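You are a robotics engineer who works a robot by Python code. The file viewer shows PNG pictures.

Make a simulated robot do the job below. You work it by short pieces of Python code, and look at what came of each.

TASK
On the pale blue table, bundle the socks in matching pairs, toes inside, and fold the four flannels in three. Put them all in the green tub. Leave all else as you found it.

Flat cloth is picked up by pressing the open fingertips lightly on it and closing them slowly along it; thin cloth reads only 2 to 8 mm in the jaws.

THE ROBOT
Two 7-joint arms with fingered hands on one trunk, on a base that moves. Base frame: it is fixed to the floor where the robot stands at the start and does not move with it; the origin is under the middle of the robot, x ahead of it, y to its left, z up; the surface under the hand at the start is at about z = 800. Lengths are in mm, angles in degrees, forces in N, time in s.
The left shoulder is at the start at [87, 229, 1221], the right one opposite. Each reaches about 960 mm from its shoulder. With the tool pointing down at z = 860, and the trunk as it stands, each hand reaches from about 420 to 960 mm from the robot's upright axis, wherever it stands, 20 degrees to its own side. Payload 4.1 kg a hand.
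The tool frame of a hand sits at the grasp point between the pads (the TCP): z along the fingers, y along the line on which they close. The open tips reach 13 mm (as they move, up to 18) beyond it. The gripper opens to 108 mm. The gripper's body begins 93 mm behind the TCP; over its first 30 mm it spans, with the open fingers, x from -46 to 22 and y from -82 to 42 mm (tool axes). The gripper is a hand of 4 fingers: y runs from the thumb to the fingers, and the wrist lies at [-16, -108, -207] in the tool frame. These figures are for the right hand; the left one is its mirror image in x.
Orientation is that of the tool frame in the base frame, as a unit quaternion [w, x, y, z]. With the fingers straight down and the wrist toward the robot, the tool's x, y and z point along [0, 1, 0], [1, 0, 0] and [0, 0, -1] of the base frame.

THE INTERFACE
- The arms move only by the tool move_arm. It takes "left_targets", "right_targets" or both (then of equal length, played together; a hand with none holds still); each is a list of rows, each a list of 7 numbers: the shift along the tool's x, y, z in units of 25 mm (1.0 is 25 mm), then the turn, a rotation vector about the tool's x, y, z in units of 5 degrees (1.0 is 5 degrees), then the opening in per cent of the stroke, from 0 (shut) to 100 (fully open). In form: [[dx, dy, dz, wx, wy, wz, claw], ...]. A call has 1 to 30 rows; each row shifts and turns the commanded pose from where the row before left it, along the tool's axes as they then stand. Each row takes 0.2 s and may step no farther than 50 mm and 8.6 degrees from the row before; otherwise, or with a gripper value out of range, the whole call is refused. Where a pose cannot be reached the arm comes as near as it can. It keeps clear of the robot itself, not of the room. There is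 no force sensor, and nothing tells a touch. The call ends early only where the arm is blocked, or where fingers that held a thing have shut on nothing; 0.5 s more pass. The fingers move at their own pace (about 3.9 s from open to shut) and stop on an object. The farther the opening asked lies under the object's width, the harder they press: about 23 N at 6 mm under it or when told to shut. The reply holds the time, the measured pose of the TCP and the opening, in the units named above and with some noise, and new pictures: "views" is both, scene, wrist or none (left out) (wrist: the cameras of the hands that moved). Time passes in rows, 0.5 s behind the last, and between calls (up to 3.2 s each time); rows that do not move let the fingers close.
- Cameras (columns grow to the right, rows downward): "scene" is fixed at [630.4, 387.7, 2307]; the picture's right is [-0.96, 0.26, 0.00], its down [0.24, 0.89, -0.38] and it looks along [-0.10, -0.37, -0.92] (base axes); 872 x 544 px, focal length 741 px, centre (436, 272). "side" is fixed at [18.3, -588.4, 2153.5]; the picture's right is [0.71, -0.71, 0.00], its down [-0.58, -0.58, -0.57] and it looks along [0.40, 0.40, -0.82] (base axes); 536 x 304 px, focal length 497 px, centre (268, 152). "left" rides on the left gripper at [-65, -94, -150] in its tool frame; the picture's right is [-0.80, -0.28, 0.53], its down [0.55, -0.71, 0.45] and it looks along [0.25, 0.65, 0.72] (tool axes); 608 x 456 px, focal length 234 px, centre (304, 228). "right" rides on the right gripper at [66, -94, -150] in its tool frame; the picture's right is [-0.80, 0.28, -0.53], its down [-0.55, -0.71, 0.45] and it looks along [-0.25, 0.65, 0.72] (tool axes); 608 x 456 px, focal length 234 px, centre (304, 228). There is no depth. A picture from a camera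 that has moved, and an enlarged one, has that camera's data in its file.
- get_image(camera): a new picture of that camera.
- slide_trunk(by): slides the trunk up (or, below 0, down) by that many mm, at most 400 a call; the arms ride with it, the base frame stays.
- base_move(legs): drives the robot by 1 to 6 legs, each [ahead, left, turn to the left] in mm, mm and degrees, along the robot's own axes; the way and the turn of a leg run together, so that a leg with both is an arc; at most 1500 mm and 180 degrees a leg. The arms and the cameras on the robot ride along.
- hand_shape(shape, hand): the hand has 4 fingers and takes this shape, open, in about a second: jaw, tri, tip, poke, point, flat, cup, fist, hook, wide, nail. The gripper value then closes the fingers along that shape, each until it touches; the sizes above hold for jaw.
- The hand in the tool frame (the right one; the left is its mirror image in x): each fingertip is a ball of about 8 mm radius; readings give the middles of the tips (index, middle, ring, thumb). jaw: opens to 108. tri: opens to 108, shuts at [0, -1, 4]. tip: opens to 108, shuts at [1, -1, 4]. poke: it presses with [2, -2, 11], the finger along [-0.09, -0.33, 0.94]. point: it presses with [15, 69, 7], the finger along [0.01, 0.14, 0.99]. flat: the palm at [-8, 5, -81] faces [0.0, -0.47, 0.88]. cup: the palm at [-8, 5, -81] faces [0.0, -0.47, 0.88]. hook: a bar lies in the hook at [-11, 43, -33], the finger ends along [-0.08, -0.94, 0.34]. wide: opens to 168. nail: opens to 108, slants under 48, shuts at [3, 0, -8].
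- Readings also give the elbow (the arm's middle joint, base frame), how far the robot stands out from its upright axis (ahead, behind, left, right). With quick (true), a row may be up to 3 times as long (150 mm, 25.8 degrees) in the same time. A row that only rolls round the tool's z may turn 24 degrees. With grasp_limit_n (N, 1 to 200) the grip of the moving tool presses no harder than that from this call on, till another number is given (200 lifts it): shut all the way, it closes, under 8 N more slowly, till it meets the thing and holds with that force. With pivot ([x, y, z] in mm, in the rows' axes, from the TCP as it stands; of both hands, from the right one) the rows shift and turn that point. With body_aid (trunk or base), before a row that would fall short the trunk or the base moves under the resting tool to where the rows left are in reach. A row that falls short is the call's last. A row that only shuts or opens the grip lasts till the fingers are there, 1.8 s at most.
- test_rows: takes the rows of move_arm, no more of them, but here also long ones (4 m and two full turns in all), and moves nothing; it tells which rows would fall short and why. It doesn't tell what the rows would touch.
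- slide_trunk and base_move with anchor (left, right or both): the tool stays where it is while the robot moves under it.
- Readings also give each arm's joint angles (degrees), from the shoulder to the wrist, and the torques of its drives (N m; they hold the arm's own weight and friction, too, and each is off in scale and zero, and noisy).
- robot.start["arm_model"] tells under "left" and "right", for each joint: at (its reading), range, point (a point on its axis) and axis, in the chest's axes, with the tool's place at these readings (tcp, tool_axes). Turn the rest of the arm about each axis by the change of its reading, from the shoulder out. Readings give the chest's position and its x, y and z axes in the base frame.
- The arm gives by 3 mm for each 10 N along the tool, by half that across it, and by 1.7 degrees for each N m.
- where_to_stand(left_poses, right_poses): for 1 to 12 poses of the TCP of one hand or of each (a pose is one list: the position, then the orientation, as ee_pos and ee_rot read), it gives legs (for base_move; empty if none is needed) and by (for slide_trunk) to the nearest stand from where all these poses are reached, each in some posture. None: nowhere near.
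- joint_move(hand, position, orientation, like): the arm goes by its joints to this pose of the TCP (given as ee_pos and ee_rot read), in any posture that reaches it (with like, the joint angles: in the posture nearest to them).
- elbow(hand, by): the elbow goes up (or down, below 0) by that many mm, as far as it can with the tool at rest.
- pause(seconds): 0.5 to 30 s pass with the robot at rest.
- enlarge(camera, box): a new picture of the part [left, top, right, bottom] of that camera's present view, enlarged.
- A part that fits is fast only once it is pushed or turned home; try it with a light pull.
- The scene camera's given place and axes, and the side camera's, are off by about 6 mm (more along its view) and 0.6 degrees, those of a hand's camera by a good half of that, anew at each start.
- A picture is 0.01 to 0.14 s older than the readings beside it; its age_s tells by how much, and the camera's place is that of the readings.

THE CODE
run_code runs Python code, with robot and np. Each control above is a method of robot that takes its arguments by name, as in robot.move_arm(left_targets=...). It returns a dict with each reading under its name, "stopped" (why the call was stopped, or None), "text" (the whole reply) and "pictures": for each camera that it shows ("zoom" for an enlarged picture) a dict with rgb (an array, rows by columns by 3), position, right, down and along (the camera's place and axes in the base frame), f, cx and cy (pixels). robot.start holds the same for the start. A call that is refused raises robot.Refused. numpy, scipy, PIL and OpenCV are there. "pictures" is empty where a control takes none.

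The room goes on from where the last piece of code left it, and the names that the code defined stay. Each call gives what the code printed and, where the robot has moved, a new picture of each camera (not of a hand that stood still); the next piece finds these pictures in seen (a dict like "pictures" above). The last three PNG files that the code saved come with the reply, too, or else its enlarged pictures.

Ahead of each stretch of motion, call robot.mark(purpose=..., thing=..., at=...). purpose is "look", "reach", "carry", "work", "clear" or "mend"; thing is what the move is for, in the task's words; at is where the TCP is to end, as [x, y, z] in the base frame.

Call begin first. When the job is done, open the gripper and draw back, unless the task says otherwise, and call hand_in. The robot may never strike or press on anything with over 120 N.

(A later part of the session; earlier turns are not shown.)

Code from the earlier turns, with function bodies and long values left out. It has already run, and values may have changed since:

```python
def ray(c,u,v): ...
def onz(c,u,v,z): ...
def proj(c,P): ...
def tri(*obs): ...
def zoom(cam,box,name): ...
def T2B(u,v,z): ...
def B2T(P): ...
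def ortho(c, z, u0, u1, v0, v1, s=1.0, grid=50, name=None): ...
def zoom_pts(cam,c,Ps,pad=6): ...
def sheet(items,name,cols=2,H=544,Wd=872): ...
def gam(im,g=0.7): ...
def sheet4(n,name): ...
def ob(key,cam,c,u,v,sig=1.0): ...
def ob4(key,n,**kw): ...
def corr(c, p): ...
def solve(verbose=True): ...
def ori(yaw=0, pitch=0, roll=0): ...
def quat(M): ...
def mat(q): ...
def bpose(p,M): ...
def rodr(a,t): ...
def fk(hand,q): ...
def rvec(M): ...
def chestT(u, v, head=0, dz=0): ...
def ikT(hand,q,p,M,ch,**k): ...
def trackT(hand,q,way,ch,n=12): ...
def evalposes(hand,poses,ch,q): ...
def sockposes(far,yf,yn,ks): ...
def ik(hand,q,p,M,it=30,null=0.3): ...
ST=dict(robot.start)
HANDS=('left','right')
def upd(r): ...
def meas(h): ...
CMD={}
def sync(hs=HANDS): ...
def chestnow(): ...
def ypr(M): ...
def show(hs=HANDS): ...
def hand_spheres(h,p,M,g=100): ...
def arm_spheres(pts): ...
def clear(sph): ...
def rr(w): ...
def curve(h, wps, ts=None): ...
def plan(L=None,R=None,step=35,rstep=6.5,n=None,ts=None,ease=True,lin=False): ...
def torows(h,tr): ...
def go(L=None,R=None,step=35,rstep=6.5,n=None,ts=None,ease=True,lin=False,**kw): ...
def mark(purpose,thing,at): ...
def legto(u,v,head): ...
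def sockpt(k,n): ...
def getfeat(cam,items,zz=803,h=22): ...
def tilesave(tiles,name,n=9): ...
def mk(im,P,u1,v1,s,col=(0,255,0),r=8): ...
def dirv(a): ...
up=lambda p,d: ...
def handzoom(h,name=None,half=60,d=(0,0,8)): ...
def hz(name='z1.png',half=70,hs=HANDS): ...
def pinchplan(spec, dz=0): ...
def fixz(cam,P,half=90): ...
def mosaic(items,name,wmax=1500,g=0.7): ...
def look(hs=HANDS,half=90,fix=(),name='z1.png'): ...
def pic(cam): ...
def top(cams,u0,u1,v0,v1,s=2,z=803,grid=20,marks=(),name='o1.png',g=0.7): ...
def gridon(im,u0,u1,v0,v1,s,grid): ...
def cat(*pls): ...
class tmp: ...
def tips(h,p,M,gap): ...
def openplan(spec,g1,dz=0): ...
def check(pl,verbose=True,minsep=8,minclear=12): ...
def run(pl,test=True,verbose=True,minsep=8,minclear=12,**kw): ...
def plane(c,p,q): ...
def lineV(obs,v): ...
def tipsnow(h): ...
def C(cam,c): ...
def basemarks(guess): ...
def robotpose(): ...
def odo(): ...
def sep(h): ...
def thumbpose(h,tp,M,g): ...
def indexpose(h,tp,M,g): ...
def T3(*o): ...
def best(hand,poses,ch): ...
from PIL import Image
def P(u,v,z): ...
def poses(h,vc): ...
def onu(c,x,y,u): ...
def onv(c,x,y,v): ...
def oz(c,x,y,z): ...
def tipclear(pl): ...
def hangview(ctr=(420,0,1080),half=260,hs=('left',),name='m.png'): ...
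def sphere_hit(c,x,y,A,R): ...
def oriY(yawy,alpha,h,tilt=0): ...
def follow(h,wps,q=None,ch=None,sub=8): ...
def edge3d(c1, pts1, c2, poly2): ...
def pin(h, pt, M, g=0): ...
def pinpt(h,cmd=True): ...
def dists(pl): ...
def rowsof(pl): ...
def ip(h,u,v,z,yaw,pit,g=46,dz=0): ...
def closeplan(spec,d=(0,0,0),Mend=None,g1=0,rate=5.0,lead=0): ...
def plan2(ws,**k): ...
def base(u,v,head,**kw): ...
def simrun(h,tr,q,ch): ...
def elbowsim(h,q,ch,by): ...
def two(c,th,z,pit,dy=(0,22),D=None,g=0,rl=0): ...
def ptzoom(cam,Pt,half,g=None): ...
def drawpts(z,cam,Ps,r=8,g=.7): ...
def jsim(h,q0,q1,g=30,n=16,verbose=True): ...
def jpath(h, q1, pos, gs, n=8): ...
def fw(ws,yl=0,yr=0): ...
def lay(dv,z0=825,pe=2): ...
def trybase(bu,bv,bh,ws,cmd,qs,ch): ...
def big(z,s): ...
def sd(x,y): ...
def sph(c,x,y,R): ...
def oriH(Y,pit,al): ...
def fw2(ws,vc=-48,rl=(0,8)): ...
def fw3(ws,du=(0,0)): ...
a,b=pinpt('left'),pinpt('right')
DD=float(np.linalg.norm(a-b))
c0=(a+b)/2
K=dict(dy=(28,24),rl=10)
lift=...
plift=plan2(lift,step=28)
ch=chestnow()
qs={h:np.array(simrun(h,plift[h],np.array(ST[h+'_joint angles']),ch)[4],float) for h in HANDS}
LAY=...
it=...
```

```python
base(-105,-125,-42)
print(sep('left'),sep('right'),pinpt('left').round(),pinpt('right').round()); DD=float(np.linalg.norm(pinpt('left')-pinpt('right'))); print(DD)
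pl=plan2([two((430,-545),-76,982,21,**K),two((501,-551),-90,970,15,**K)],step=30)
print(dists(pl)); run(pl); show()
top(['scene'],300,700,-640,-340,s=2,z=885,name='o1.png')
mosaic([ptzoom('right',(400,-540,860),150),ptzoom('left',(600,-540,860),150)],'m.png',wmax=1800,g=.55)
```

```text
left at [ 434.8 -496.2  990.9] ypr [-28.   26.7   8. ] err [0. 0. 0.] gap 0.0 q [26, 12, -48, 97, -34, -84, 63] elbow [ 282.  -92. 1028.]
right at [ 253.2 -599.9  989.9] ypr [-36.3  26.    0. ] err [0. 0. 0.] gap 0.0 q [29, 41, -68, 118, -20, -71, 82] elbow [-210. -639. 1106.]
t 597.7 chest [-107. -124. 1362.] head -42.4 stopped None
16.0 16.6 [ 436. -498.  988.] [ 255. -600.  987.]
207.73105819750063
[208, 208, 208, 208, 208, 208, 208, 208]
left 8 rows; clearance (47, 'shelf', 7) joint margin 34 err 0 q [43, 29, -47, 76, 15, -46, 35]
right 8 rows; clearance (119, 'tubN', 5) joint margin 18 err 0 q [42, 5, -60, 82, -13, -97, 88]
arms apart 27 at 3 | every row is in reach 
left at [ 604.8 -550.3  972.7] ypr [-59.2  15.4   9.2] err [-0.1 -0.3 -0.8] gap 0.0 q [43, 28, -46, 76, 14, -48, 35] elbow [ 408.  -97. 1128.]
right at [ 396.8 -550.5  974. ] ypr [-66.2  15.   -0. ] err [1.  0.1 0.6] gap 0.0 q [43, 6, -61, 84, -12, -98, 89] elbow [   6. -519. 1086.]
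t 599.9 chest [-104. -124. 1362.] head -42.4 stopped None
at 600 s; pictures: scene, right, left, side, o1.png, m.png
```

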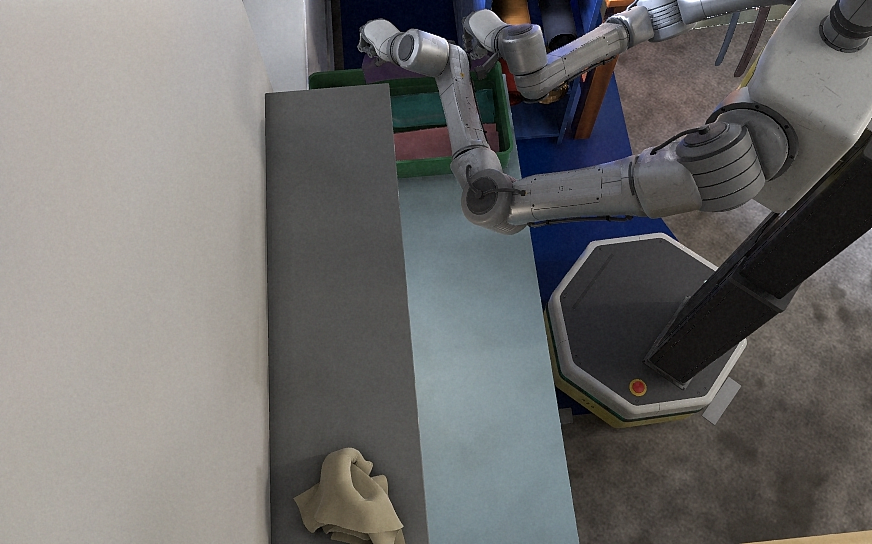

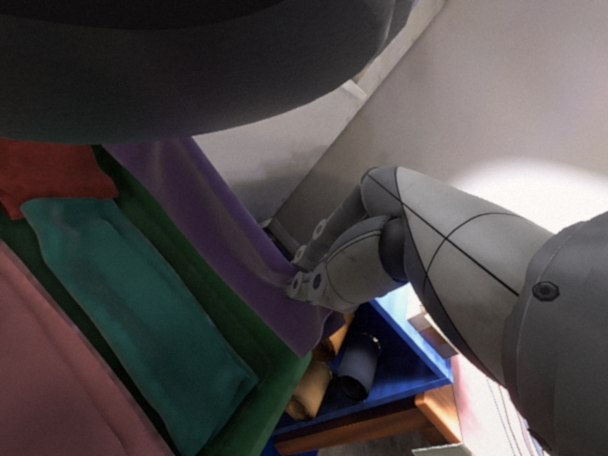

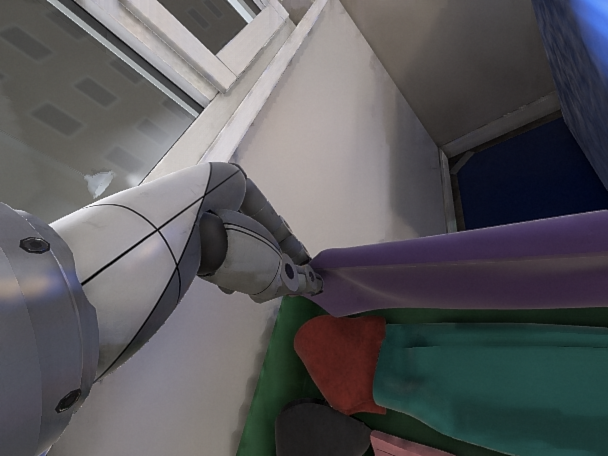

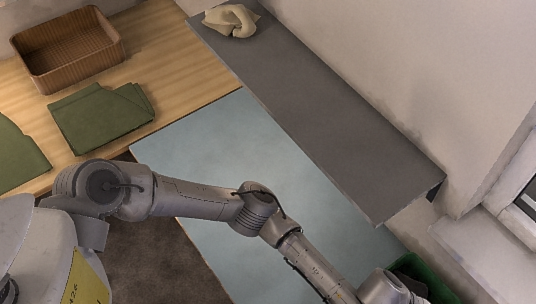

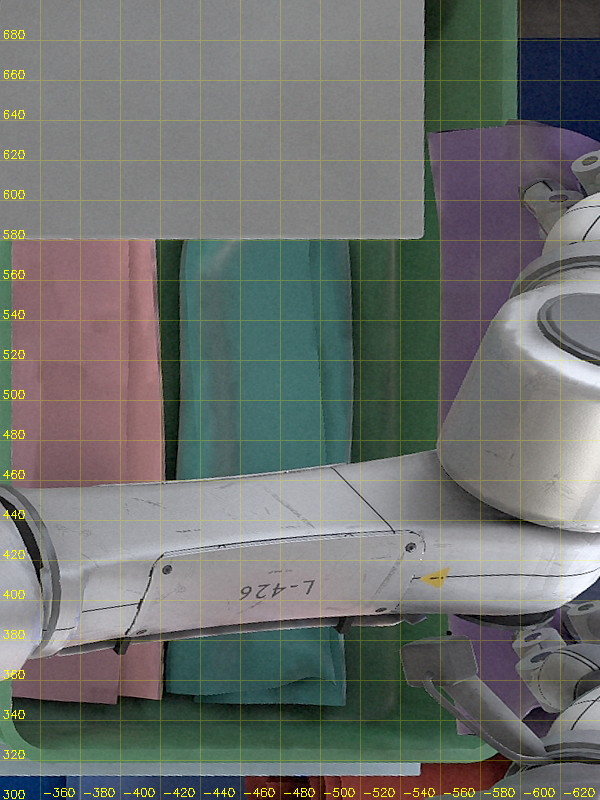

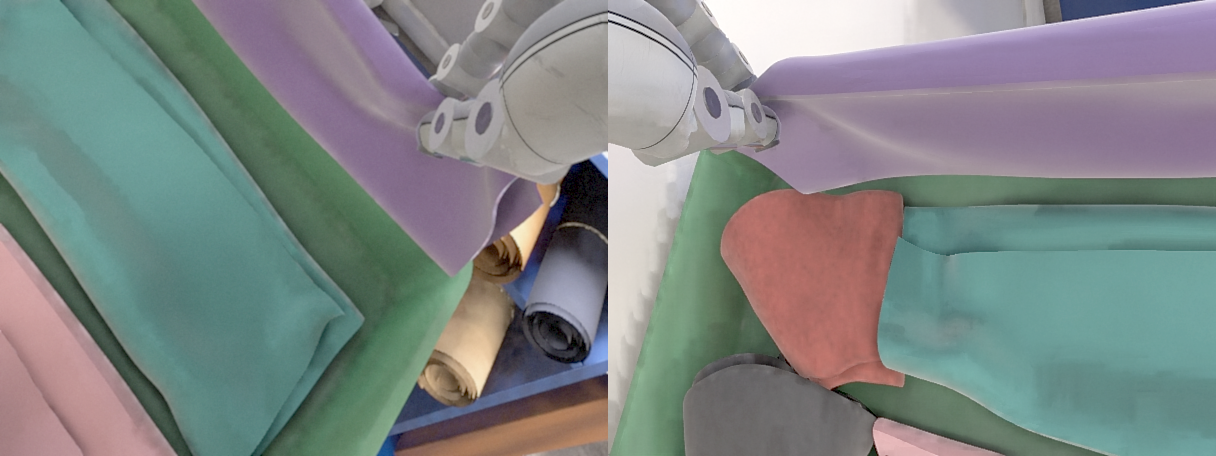

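```python
pl=plan2([two((504,-557),-90,935,13,**K),two((504,-557),-90,898,11,**K),two((504,-541),-90,872,8,**K),two((504,-519),-90,853,6,**K),two((504,-498),-90,840,5,**K)],step=18)
print(dists(pl),tipclear(pl)); run(pl); show()
mosaic([ptzoom('right',(420,-520,825),120),ptzoom('left',(580,-520,825),120)],'m.png',wmax=1800,g=.55)
top(['scene'],300,700,-620,-320,s=2,z=822,name='o1.png')
```

```text
[208, 208, 208, 208, 208, 208, 208, 208, 208, 208, 208] {'left': (21, 'tubR', 5, 0), 'right': (21, 'tubR', 5, 0)}
left 11 rows; clearance (29, 'tubR', 7) joint margin 46 err 0 q [40, 26, -51, 62, 20, -39, 30]
right 11 rows; clearance (24, 'tubR', 7) joint margin 18 err 0 q [38, -2, -64, 65, -9, -85, 95]
arms apart 27 at 0 | every row is in reach 
left at [ 608.1 -497.1  843.4] ypr [-61.    5.4   9.8] err [-0.1  0.4 -0.2] gap 0.0 q [40, 26, -51, 63, 19, -40, 30] elbow [ 390.  -93. 1107.]
right at [ 399.6 -498.3  843.5] ypr [-66.2   5.3   0. ] err [ 0.6 -0.2  0. ] gap 0.0 q [38, -1, -65, 66, -8, -85, 96] elbow [   9. -468. 1064.]
t 603.0 chest [-105. -124. 1363.] head -42.4 stopped None
at 603 s; pictures: scene, right, left, side, m.png, o1.png
```

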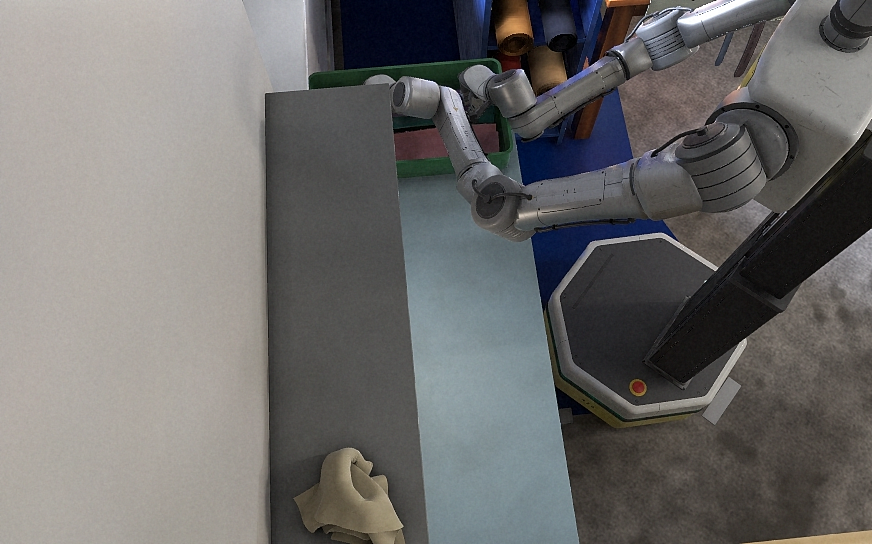

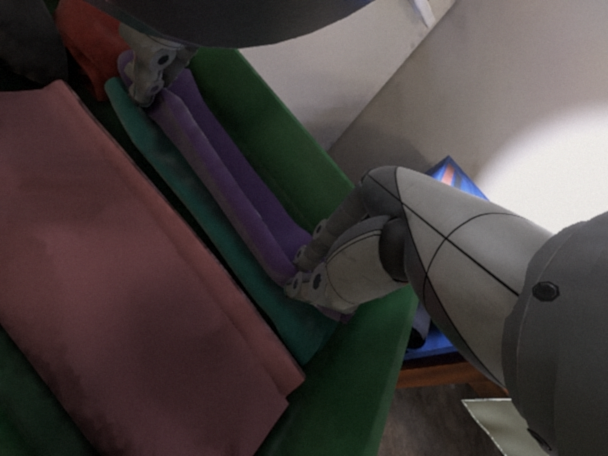

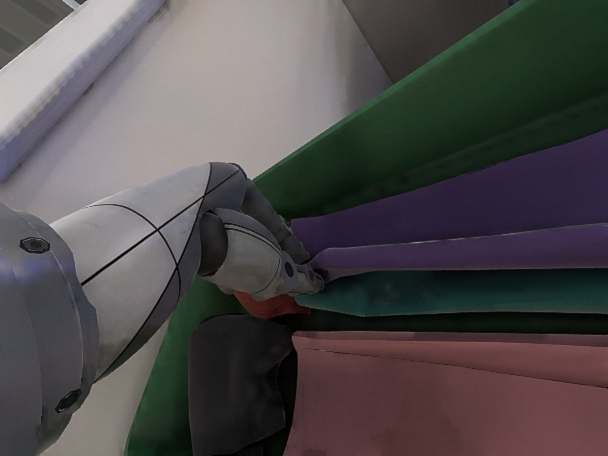

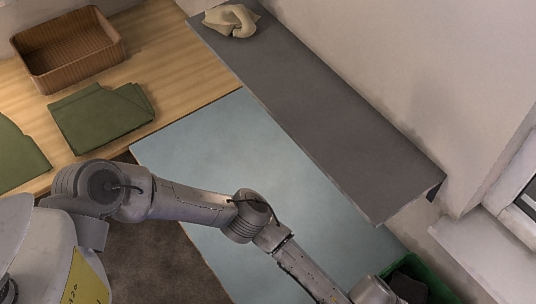

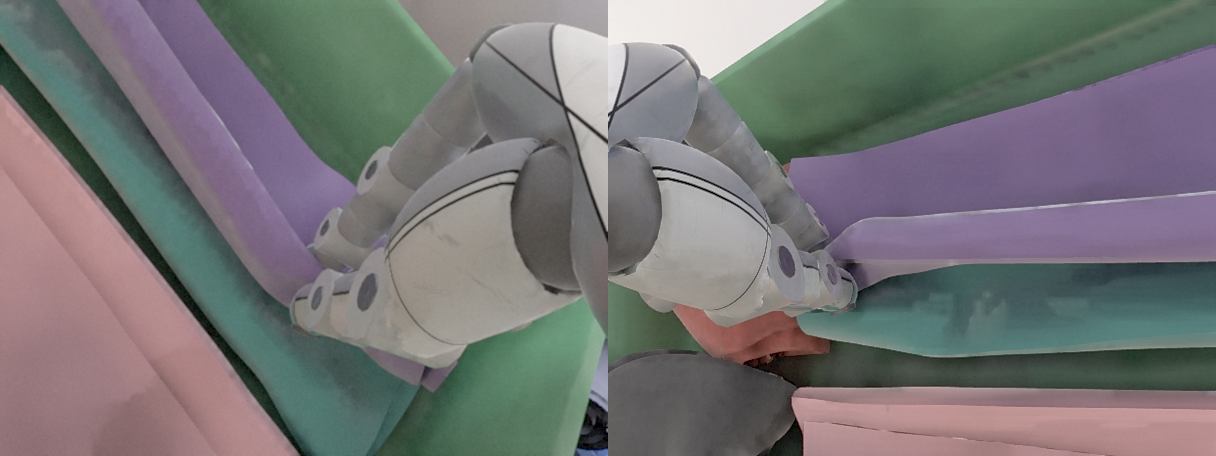

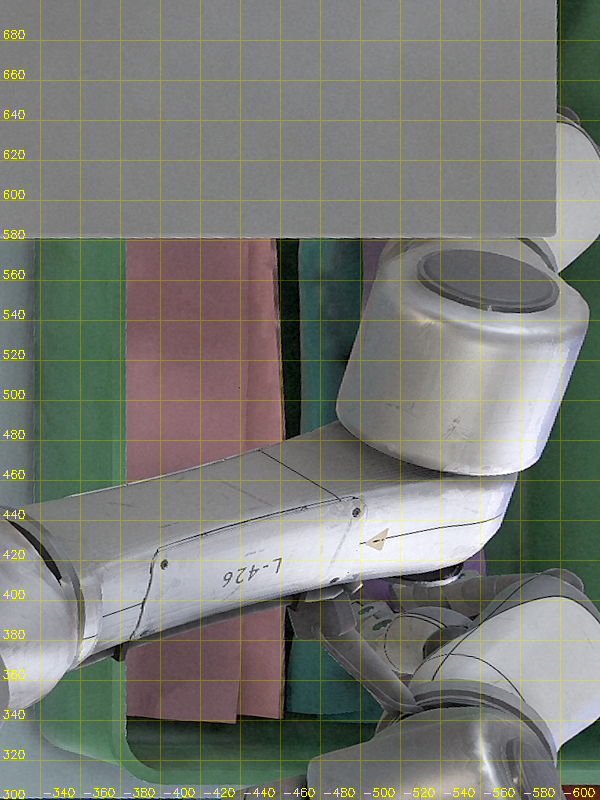

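```python
with tmp() as t:
    t.add(closeplan({'left':'index','right':'index'},d=(0,6,-2),g1=34,rate=6))
    pL,ML,gL=CMD['left']; pR,MR,gR=CMD['right']
    t.add(plan(L=[(pL+[0,2,22],ML,34),(pL+[-12,4,66],ML,34)],R=[(pR+[0,2,22],MR,34),(pR+[-4,-2,66],MR,34)],step=20))
pl=t.pl
print(tipclear(pl)); mark('clear','purple flannel',pl['right'][-1][0])
run(pl); show()
mosaic([ptzoom('right',(440,-510,825),150),ptzoom('left',(560,-510,825),150)],'m.png',wmax=1800,g=.55)
```

```text
{'left': (28, 'table', 5, 1), 'right': (28, 'table', 5, 1)}
left 11 rows; clearance (47, 'tubR', 0) joint margin 49 err 0 q [37, 34, -49, 81, 20, -51, 32]
right 11 rows; clearance (21, 'tubN', 5) joint margin 19 err 0 q [39, -1, -63, 78, -8, -96, 92]
arms apart 23 at 10 | every row is in reach 
left at [ 589.1 -470.1  905.1] ypr [-61.    5.4   9.8] err [ 1.1  2.2 -1. ] gap 34.3 q [39, 36, -54, 82, 20, -50, 37] elbow [ 421.  -42. 1129.]
right at [ 389.1 -476.2  905.4] ypr [-66.2   5.3   0. ] err [ 1.1  2.2 -0.6] gap 34.9 q [38, 0, -63, 79, -8, -96, 92] elbow [   7. -472. 1064.]
t 606.8 chest [-105. -124. 1362.] head -42.4 stopped None
at 607 s; pictures: scene, right, left, side, m.png
```

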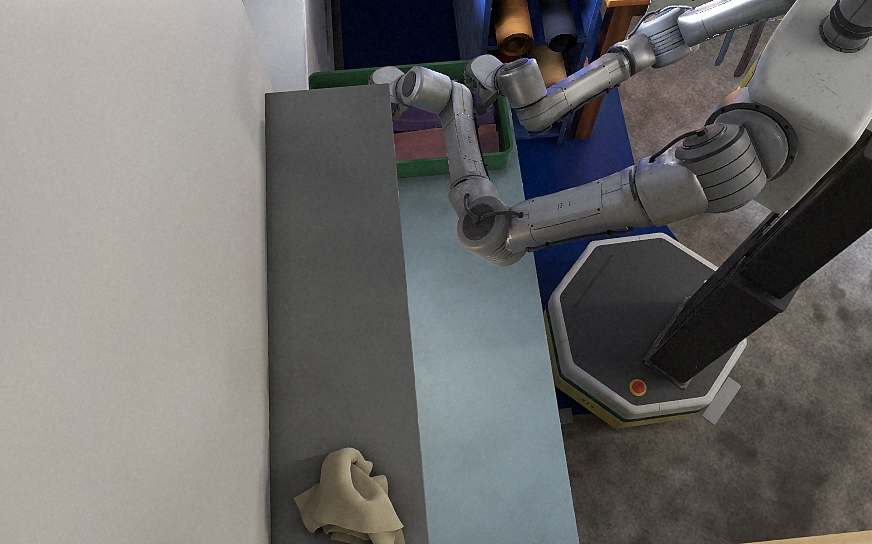

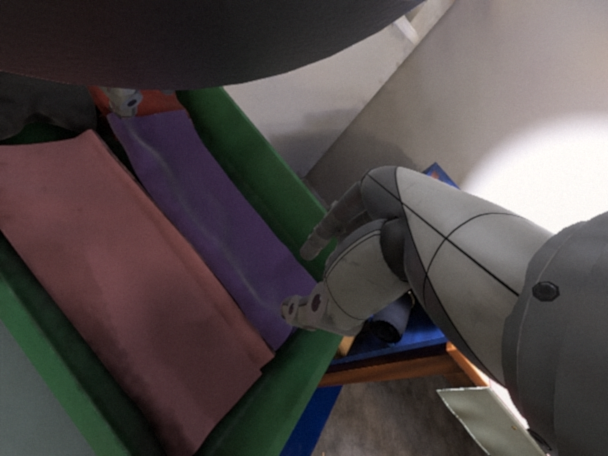

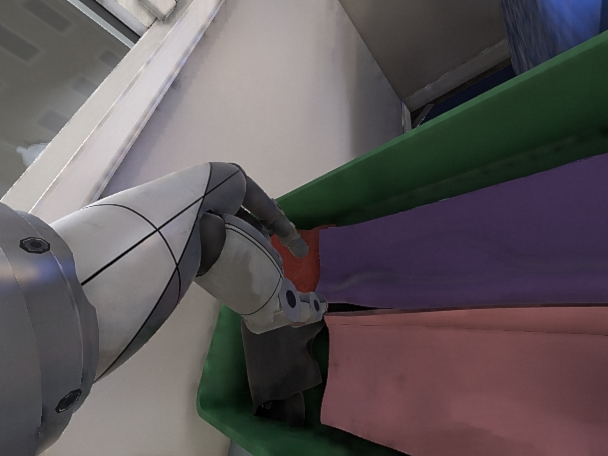

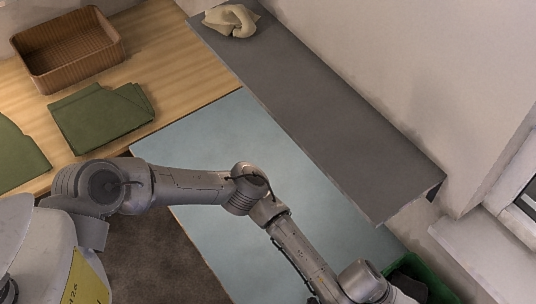

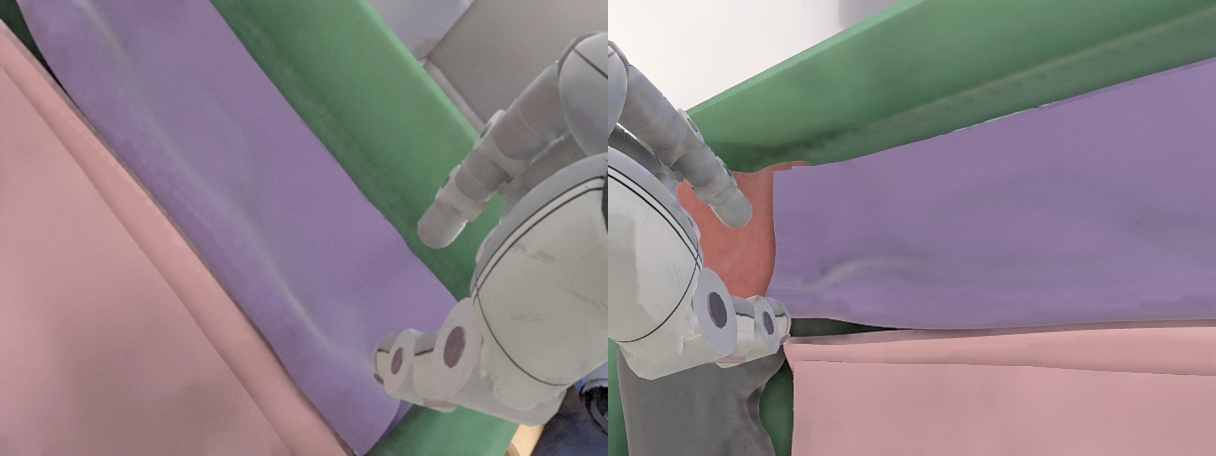

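```python
for bv in(-34,30,80):
    ch0=chestT(-215,bv,0,172)
    for yw in(-25,-10,5):
        out=[]
        for u,pit,g in((625,48,75),(582,48,75),(582,50,0)):
            p,M,_=ip('left',u,445,1207.5,yw,pit,g)
            q,e1,e2,m,pts=ikT('left',np.array([50,50,-50,90,0,-50,70.]),p,M,ch0,it=25,null=.5); out.append((round(m if e1<2 else -e1),round(clear(hand_spheres('left',p,M,g)+arm_spheres(pts))[0])))
        print(bv,yw,out,q.round().astype(int).tolist())
```

```text
-34 -25 [(59, 18), (69, 26), (68, 32)] [36, 68, -42, 70, 8, 22, 67]
-34 -10 [(69, 18), (60, 30), (63, 34)] [27, 62, -27, 81, -6, -2, 73]
-34 5 [(61, 18), (52, 32), (56, 36)] [26, 59, -26, 88, -17, -24, 81]
30 -25 [(69, 18), (63, 26), (65, 32)] [34, 65, -38, 79, 4, 12, 68]
30 -10 [(61, 18), (53, 30), (56, 34)] [28, 60, -29, 88, -9, -11, 75]
30 5 [(55, 18), (46, 32), (50, 36)] [29, 56, -31, 94, -18, -34, 81]
80 -25 [(66, 18), (57, 26), (59, 32)] [34, 62, -37, 85, 1, 4, 68]
80 -10 [(57, 18), (48, 30), (51, 34)] [30, 57, -31, 93, -12, -18, 76]
80 5 [(52, 18), (43, 32), (47, 36)] [32, 53, -34, 97, -19, -40, 81]
at 607 s; pictures: none, as the robot has not moved
```

```python
WL=[((572,-468,950),ori(-58,10,8),40),((525,-462,1010),ori(-50,24,3),50)]
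WR=[((360,-500,948),ori(-64,8),34),((275,-560,990),ori(-54,24),34)]
pl=plan(L=WL,R=WR,step=30); print(tipclear(pl)); run(pl)
mark('reach','beige flannel',(590,450,1200))
base(-215,0,0)
Image.fromarray(drawpts(fixz('scene',pinpt('left'),60),'scene',tipsnow('left'))).save('a.png')
top(['scene'],300,780,-620,-320,s=2,z=822,name='o1.png')
```

```text
{'left': (87, 'tubR', 0, 0), 'right': (34, 'tubN', 0, 1)}
left 8 rows; clearance (51, 'shelf', 1) joint margin 39 err 0 q [26, 35, -43, 105, -5, -58, 56]
right 8 rows; clearance (64, 'tubN', 0) joint margin 14 err 0 q [30, 23, -66, 111, -25, -95, 82]
arms apart 19 at 2 | every row is in reach 
left at [ 472.7  187.7 1008. ] ypr [-5.5 24.1  2.4] err [0. 0. 0.] gap 51.5 q [27, 35, -44, 106, -6, -60, 57] elbow [  45.  427. 1084.]
right at [358.  -55.2 988.6] ypr [-10.7  24.    0. ] err [0. 0. 0.] gap 34.9 q [31, 26, -68, 113, -23, -95, 86] elbow [  79. -357. 1065.]
t 612.0 chest [-217.    7. 1361.] head 0.9 stopped None
at 612 s; pictures: scene, right, left, side, a.png, o1.png
```

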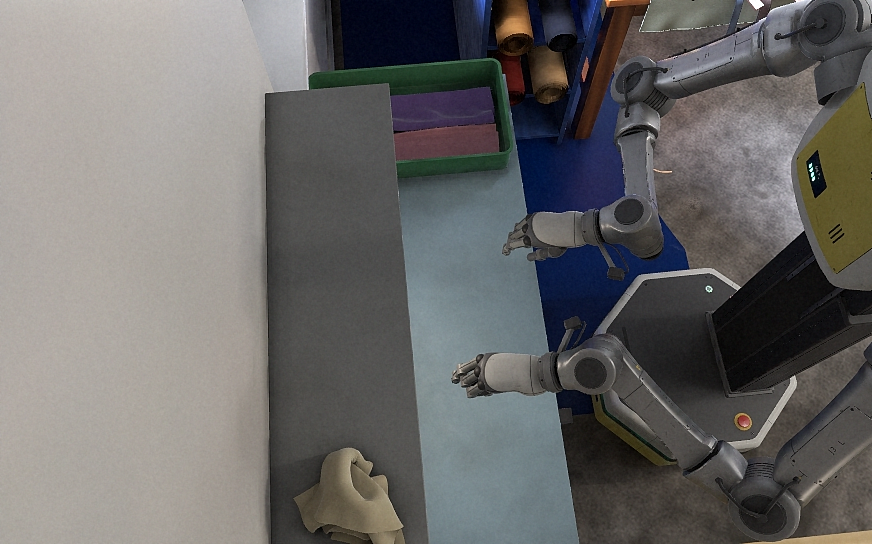

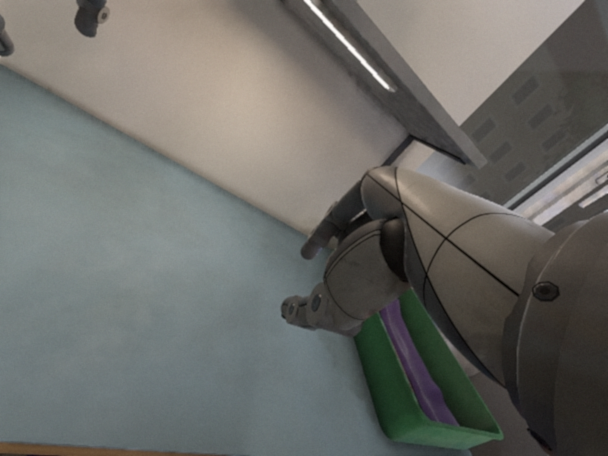

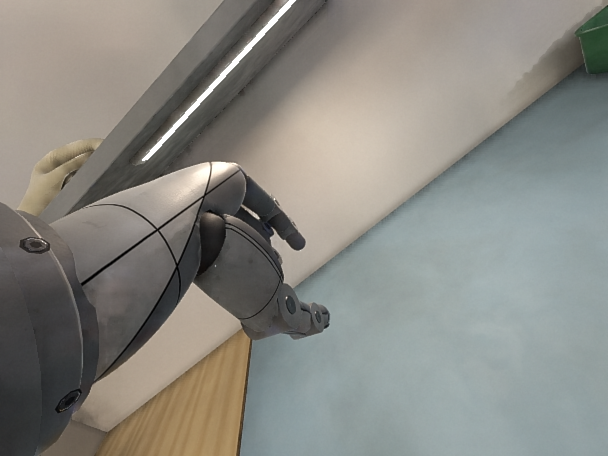

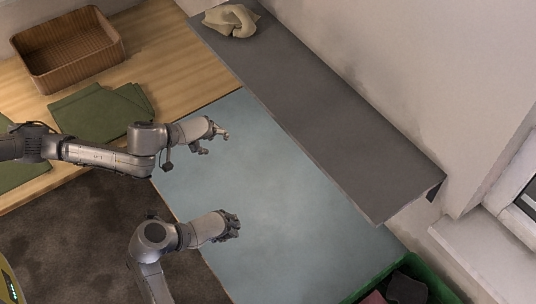

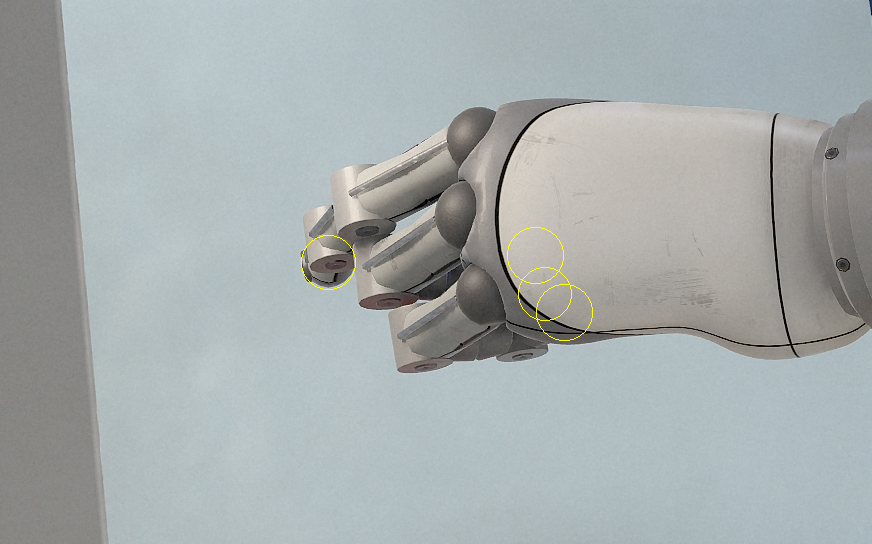

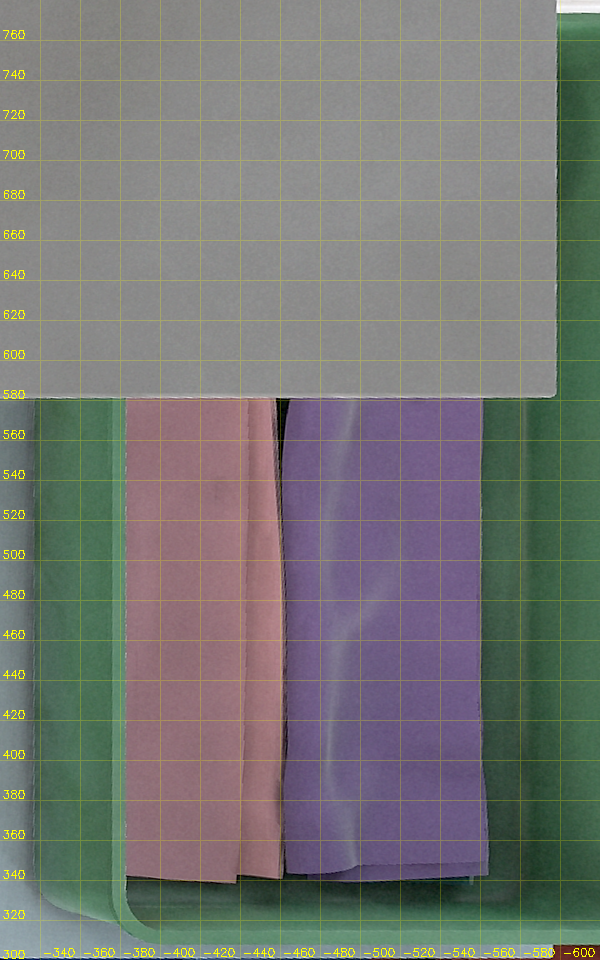

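```python
WL=[((478,290,1130),ori(-6,34),66),((505,400,1212),ori(-8,44),75),ip('left',578,452,1262,-8,48,75)]
pl=plan(L=WL,step=34); print(tipclear(pl)); run(pl); show(('left',))
z4=ptzoom('left',(640,430,1215),75); z1=fixz('side',(635,430,1215),75); z3=fixz('scene',(630,425,1215),60)
print(mosaic([z4,z1,z3],'m.png',g=.8,wmax=1300)); c1,c3,c4=C('side',z1),C('scene',z3),C('left',z4)
```

```text
{'left': (44, 'shelf', 7, 0)}
left 13 rows; clearance (62, 'shelf', 5) joint margin 29 err 0 q [25, 62, -22, 96, 15, -18, 52]
arms apart 76 at 0 | every row is in reach 
left at [ 542.8  456.4 1230.1] ypr [-7.9 48.  -0. ] err [-0.3 -1.8  1.5] gap 84.2 q [25, 62, -21, 98, 16, -21, 50] elbow [  -0.  562. 1207.]
t 615.7 chest [-217.    8. 1361.] head 0.9 stopped None
[(0, 0), (608, 0), (0, 456)]
at 616 s; pictures: scene, left, side, m.png
```

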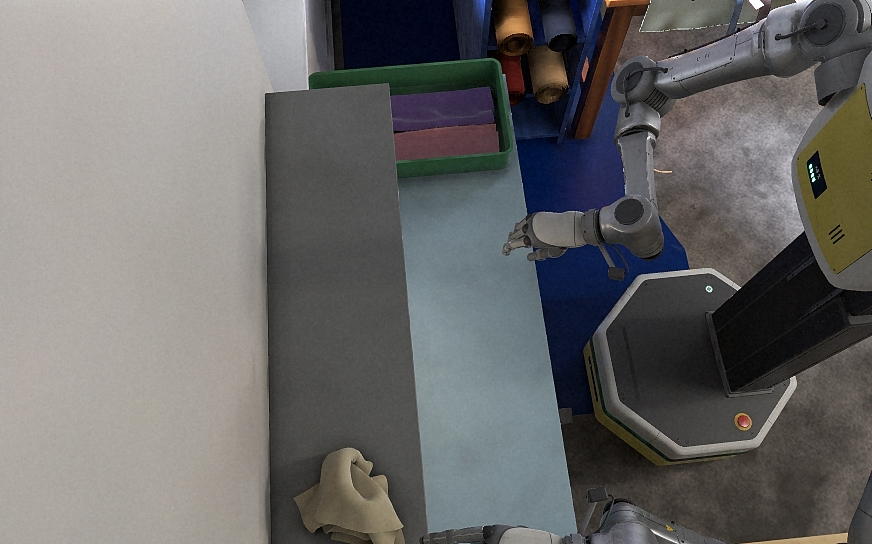

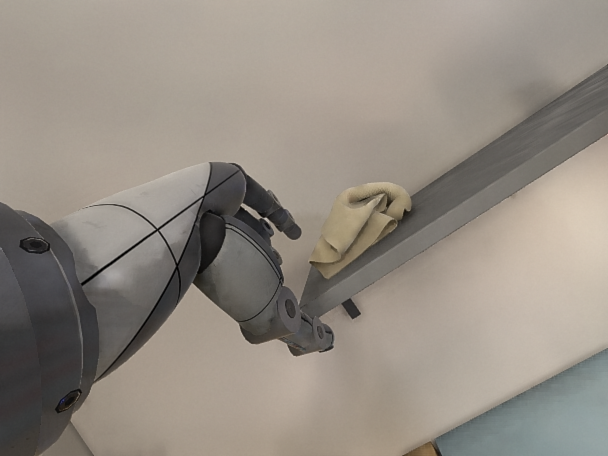

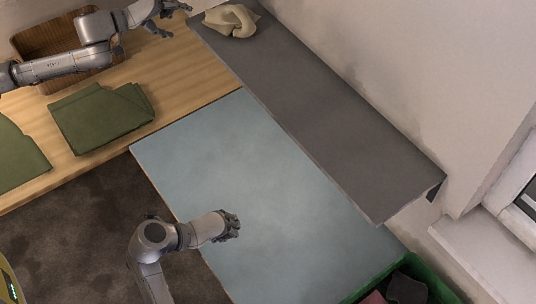

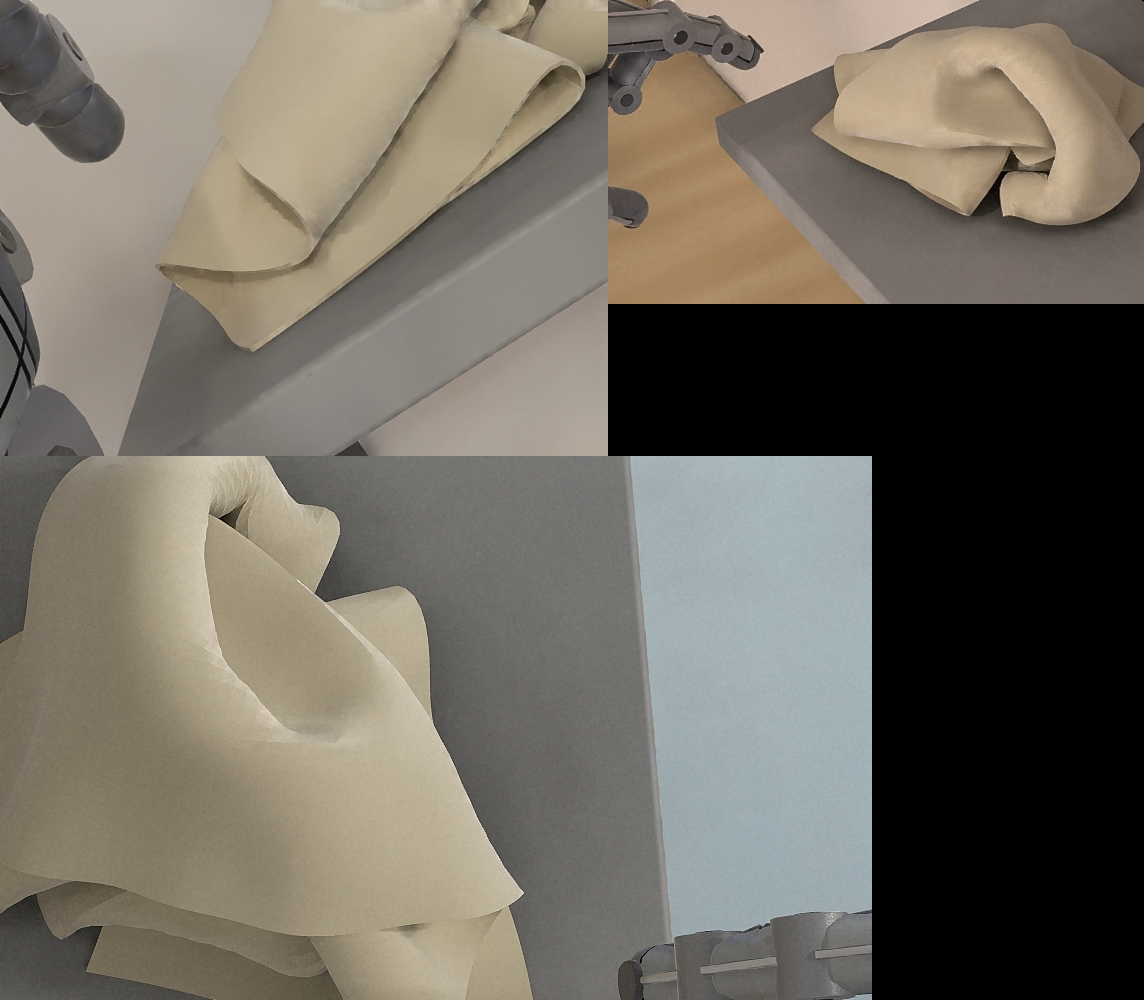

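```python
print('corner',T3((c4,252,350),(c1,812-608,129)),oz(c4,252,350,1201))
print('left fold',T3((c4,159,267),(c1,836-608,56)), 'top fold',T3((c4,312,243),(c3,523,892-456)),T3((c4,312,243),(c1,836-608,130)))
print('2nd layer edge',edge3d(c4,[(175,267),(210,268),(250,267),(290,262),(311,245),(300,218),(265,185),(240,165)],c3,[(466,543),(470,500),(490,465),(508,449),(523,436),(480,456),(430,464),(360,476)]))
print('front edge',[oz(c4,x,y,1202).tolist() for x,y in[(252,350),(320,300),(400,243),(480,185)]])
print('left edge',[oz(c4,x,y,1202).tolist() for x,y in[(235,345),(215,320),(195,297),(175,283)]])
print('shelf edge',[oz(c4,x,y,1200).tolist() for x,y in[(185,440),(400,275),(600,135)]])
top(['scene'],560,700,360,480,s=6,z=1203,grid=10,name='o1.png',g=.9)
```

```text
corner (array([ 611.,  453., 1203.]), [0.5, 0.5]) [ 622.7  455.5 1201. ]
left fold (array([ 635.,  465., 1228.]), [0.2, 0.2]) top fold (array([ 610.,  429., 1216.]), [0.5, 0.5]) (array([ 612.,  429., 1217.]), [0.9, 0.9])
2nd layer edge [([624.0, 456.0, 1228.0], 3.7), ([625.0, 452.0, 1222.0], 0.5), ([624.0, 445.0, 1217.0], 0.0), ([619.0, 436.0, 1214.0], 0.0), ([610.0, 429.0, 1216.0], 0.3), ([610.0, 429.0, 1222.0], 1.2), ([610.0, 430.0, 1233.0], 0.4), ([611.0, 432.0, 1240.0], 0.0)]
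front edge [[618.4, 454.8, 1202.0], [623.2, 435.6, 1202.0], [627.4, 412.7, 1202.0], [632.6, 389.4, 1202.0]]
left edge [[632.7, 459.9, 1202.0], [673.9, 467.7, 1202.0], [726.5, 478.0, 1202.0], [779.5, 490.7, 1202.0]]
shelf edge [[591.6, 473.1, 1200.0], [609.9, 416.7, 1200.0], [617.6, 363.1, 1200.0]]
at 616 s; pictures: o1.png
```

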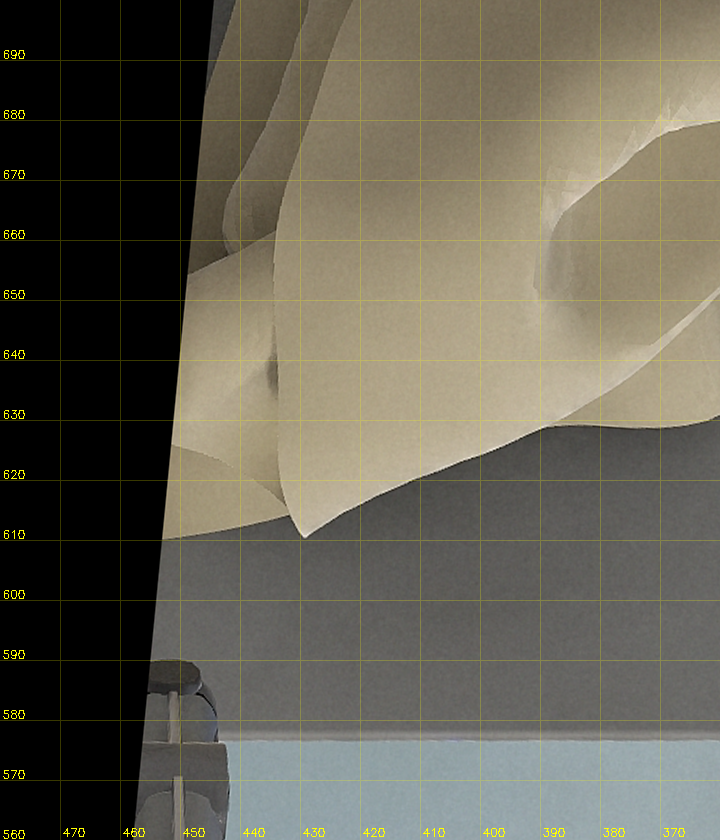

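```python
e=np.array((0.3,1.5,-1.5)); Y=-12
def ipl(u,v,z,pit=48,g=75,yw=Y): return ip('left',u+e[0],v+e[1],z+e[2],yw,pit,g)
pl=plan(L=[ipl(596,450,1226),ipl(610,447,1213),ipl(621,444,1210.8),ipl(631,442,1210),ipl(632,442,1207.2)],step=9)
print(tipclear(pl)); run(pl); show(('left',)); print(tipsnow('left')[[0,3]].round(1))
z4=handzoom('left',half=50,d=(0,40,0)); z1=fixz('side',(625,440,1215),65)
print(mosaic([z4,z1],'m.png',g=.8,wmax=1300)); c1,c4=C('side',z1),C('left',z4)
```

```text
{'left': (-2, 'shelf', 11, 0)}
left 12 rows; clearance (16, 'shelf', 11) joint margin 48 err 0 q [33, 57, -31, 80, 21, -6, 44]
arms apart 375 at 0 | every row is in reach 
left at [ 593.8  450.7 1180.1] ypr [-11.8  48.5   0.1] err [-4.2 -1.4  7.8] gap 84.2 q [32, 56, -30, 83, 19, -8, 44] elbow [  43.  534. 1199.]
t 618.6 chest [-221.    7. 1361.] head 0.9 stopped None
[[ 628.7  443.4 1213.1]
 [ 565.4  462.  1142.6]]
[(0, 0), (608, 0)]
at 619 s; pictures: scene, left, side, m.png
```

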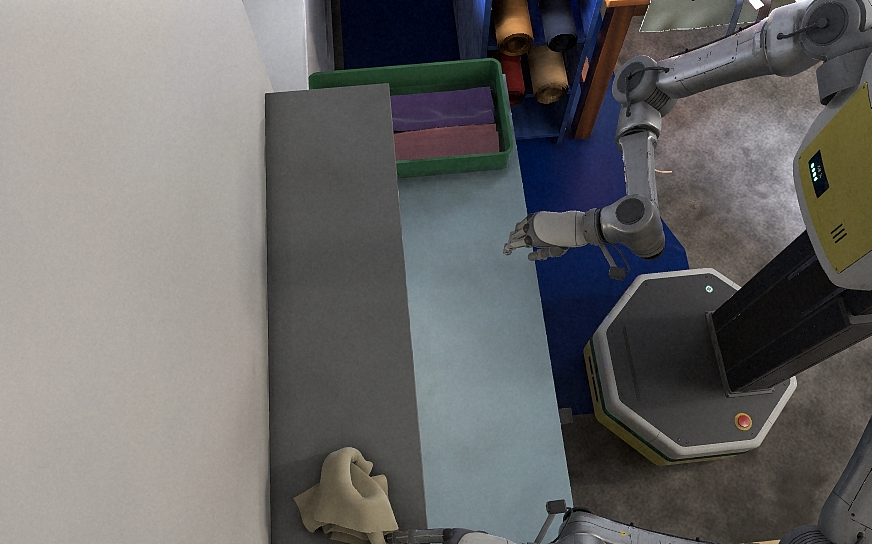

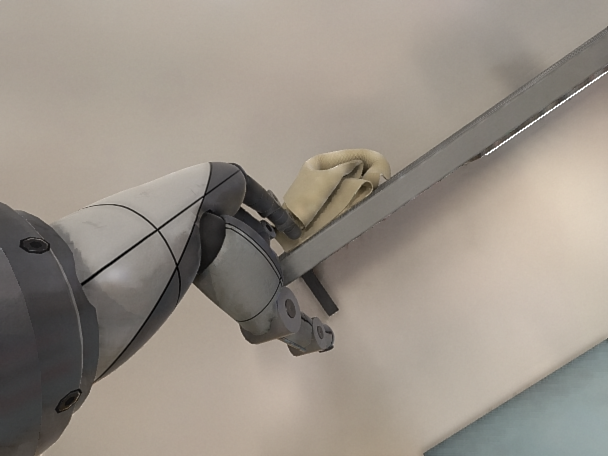

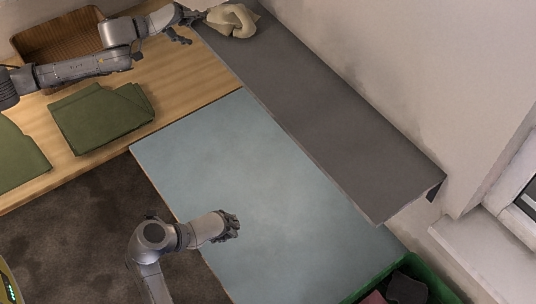

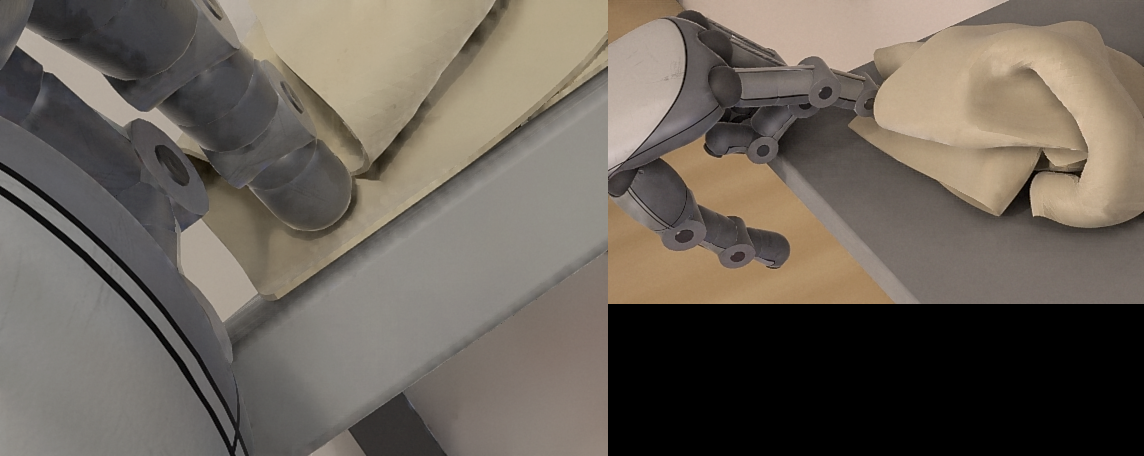

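```python
mark('mend','beige flannel',ipl(630,443,1211,32)[0])
pl=plan(L=[ipl(628.5,443,1214,45),ipl(629.5,443,1211.5,32)],step=9,rstep=4.5)
run(pl); show(('left',)); print(tipsnow('left').round(1))
z4=handzoom('left',half=50,d=(0,40,0)); z1=fixz('side',(615,440,1215),65)
print(mosaic([z4,z1],'m.png',g=.8,wmax=1300)); c1,c4=C('side',z1),C('left',z4)
```

```text
left 6 rows; clearance (20, 'shelf', 0) joint margin 59 err 0 q [52, 72, -59, 85, 43, -14, 45]
arms apart 383 at 0 | every row is in reach 
left at [ 588.   451.7 1189.1] ypr [-12.   32.1   0.1] err [ 0.3 -3.1  1.4] gap 84.2 q [51, 72, -57, 88, 39, -16, 48] elbow [  60.  567. 1322.]
t 620.9 chest [-217.    8. 1361.] head 0.9 stopped None
[[ 630.7  442.7 1210.7]
 [ 560.2  467.3 1229.5]
 [ 555.8  486.3 1236.2]
 [ 550.6  464.9 1161.5]]
[(0, 0), (608, 0)]
at 621 s; pictures: scene, left, side, m.png
```

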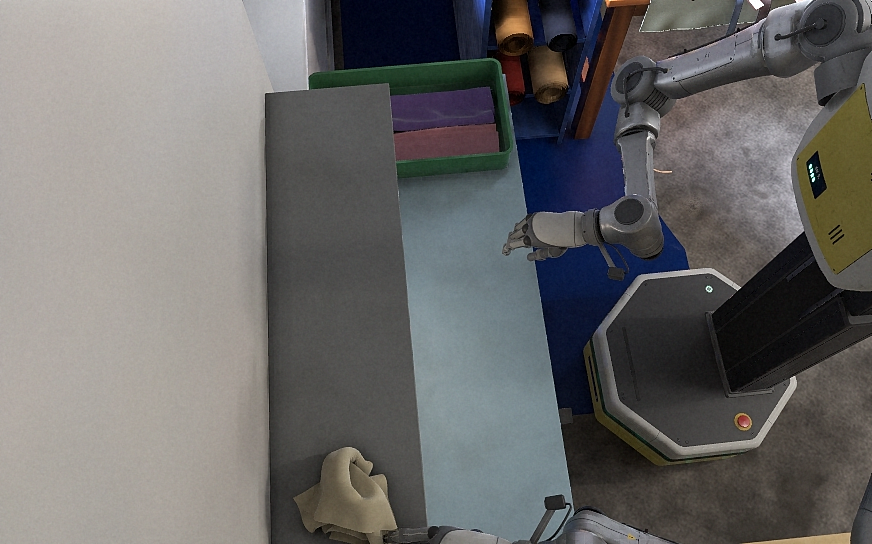

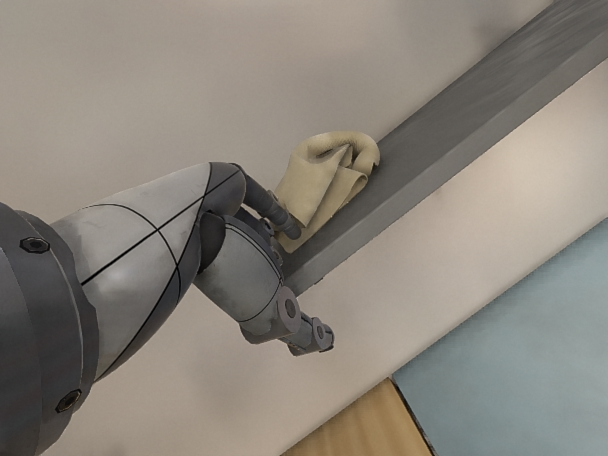

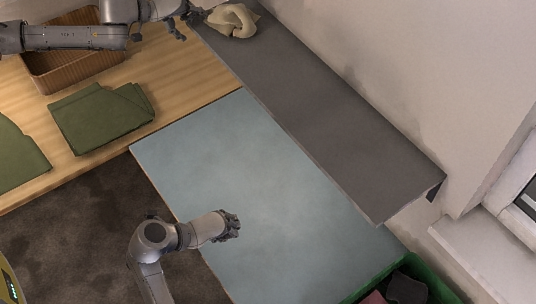

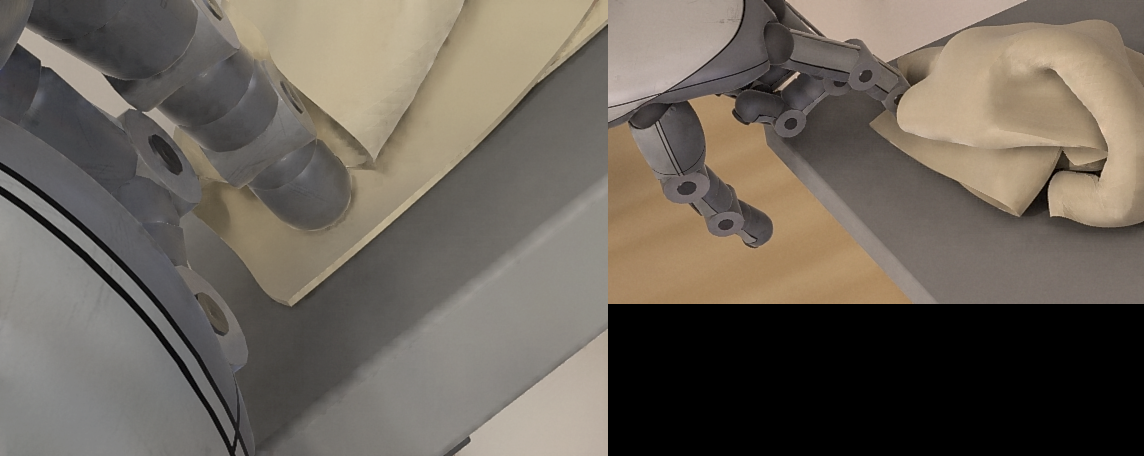

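```python
print('corner',T3((c4,290,305),(c1,261,124)))
print('front edge',[oz(c4,x,y,1203).tolist() for x,y in[(290,303),(350,252),(430,183),(510,108)]])
print('left edge',[oz(c4,x,y,1203).tolist() for x,y in[(275,300),(255,280),(235,255)]])
print('shelf edge',[oz(c4,x,y,1200).tolist() for x,y in[(300,412),(450,292),(600,172)]])
```

```text
corner (array([ 617.,  454., 1203.]), [0.4, 0.4])
front edge [[618.9, 454.1, 1203.0], [620.7, 441.2, 1203.0], [623.6, 423.7, 1203.0], [629.3, 405.2, 1203.0]]
left edge [[625.5, 456.9, 1203.0], [643.1, 460.6, 1203.0], [666.8, 464.8, 1203.0]]
shelf edge [[585.4, 457.1, 1200.0], [586.6, 430.0, 1200.0], [587.7, 403.0, 1200.0]]
at 621 s; pictures: none, as the robot has not moved
```

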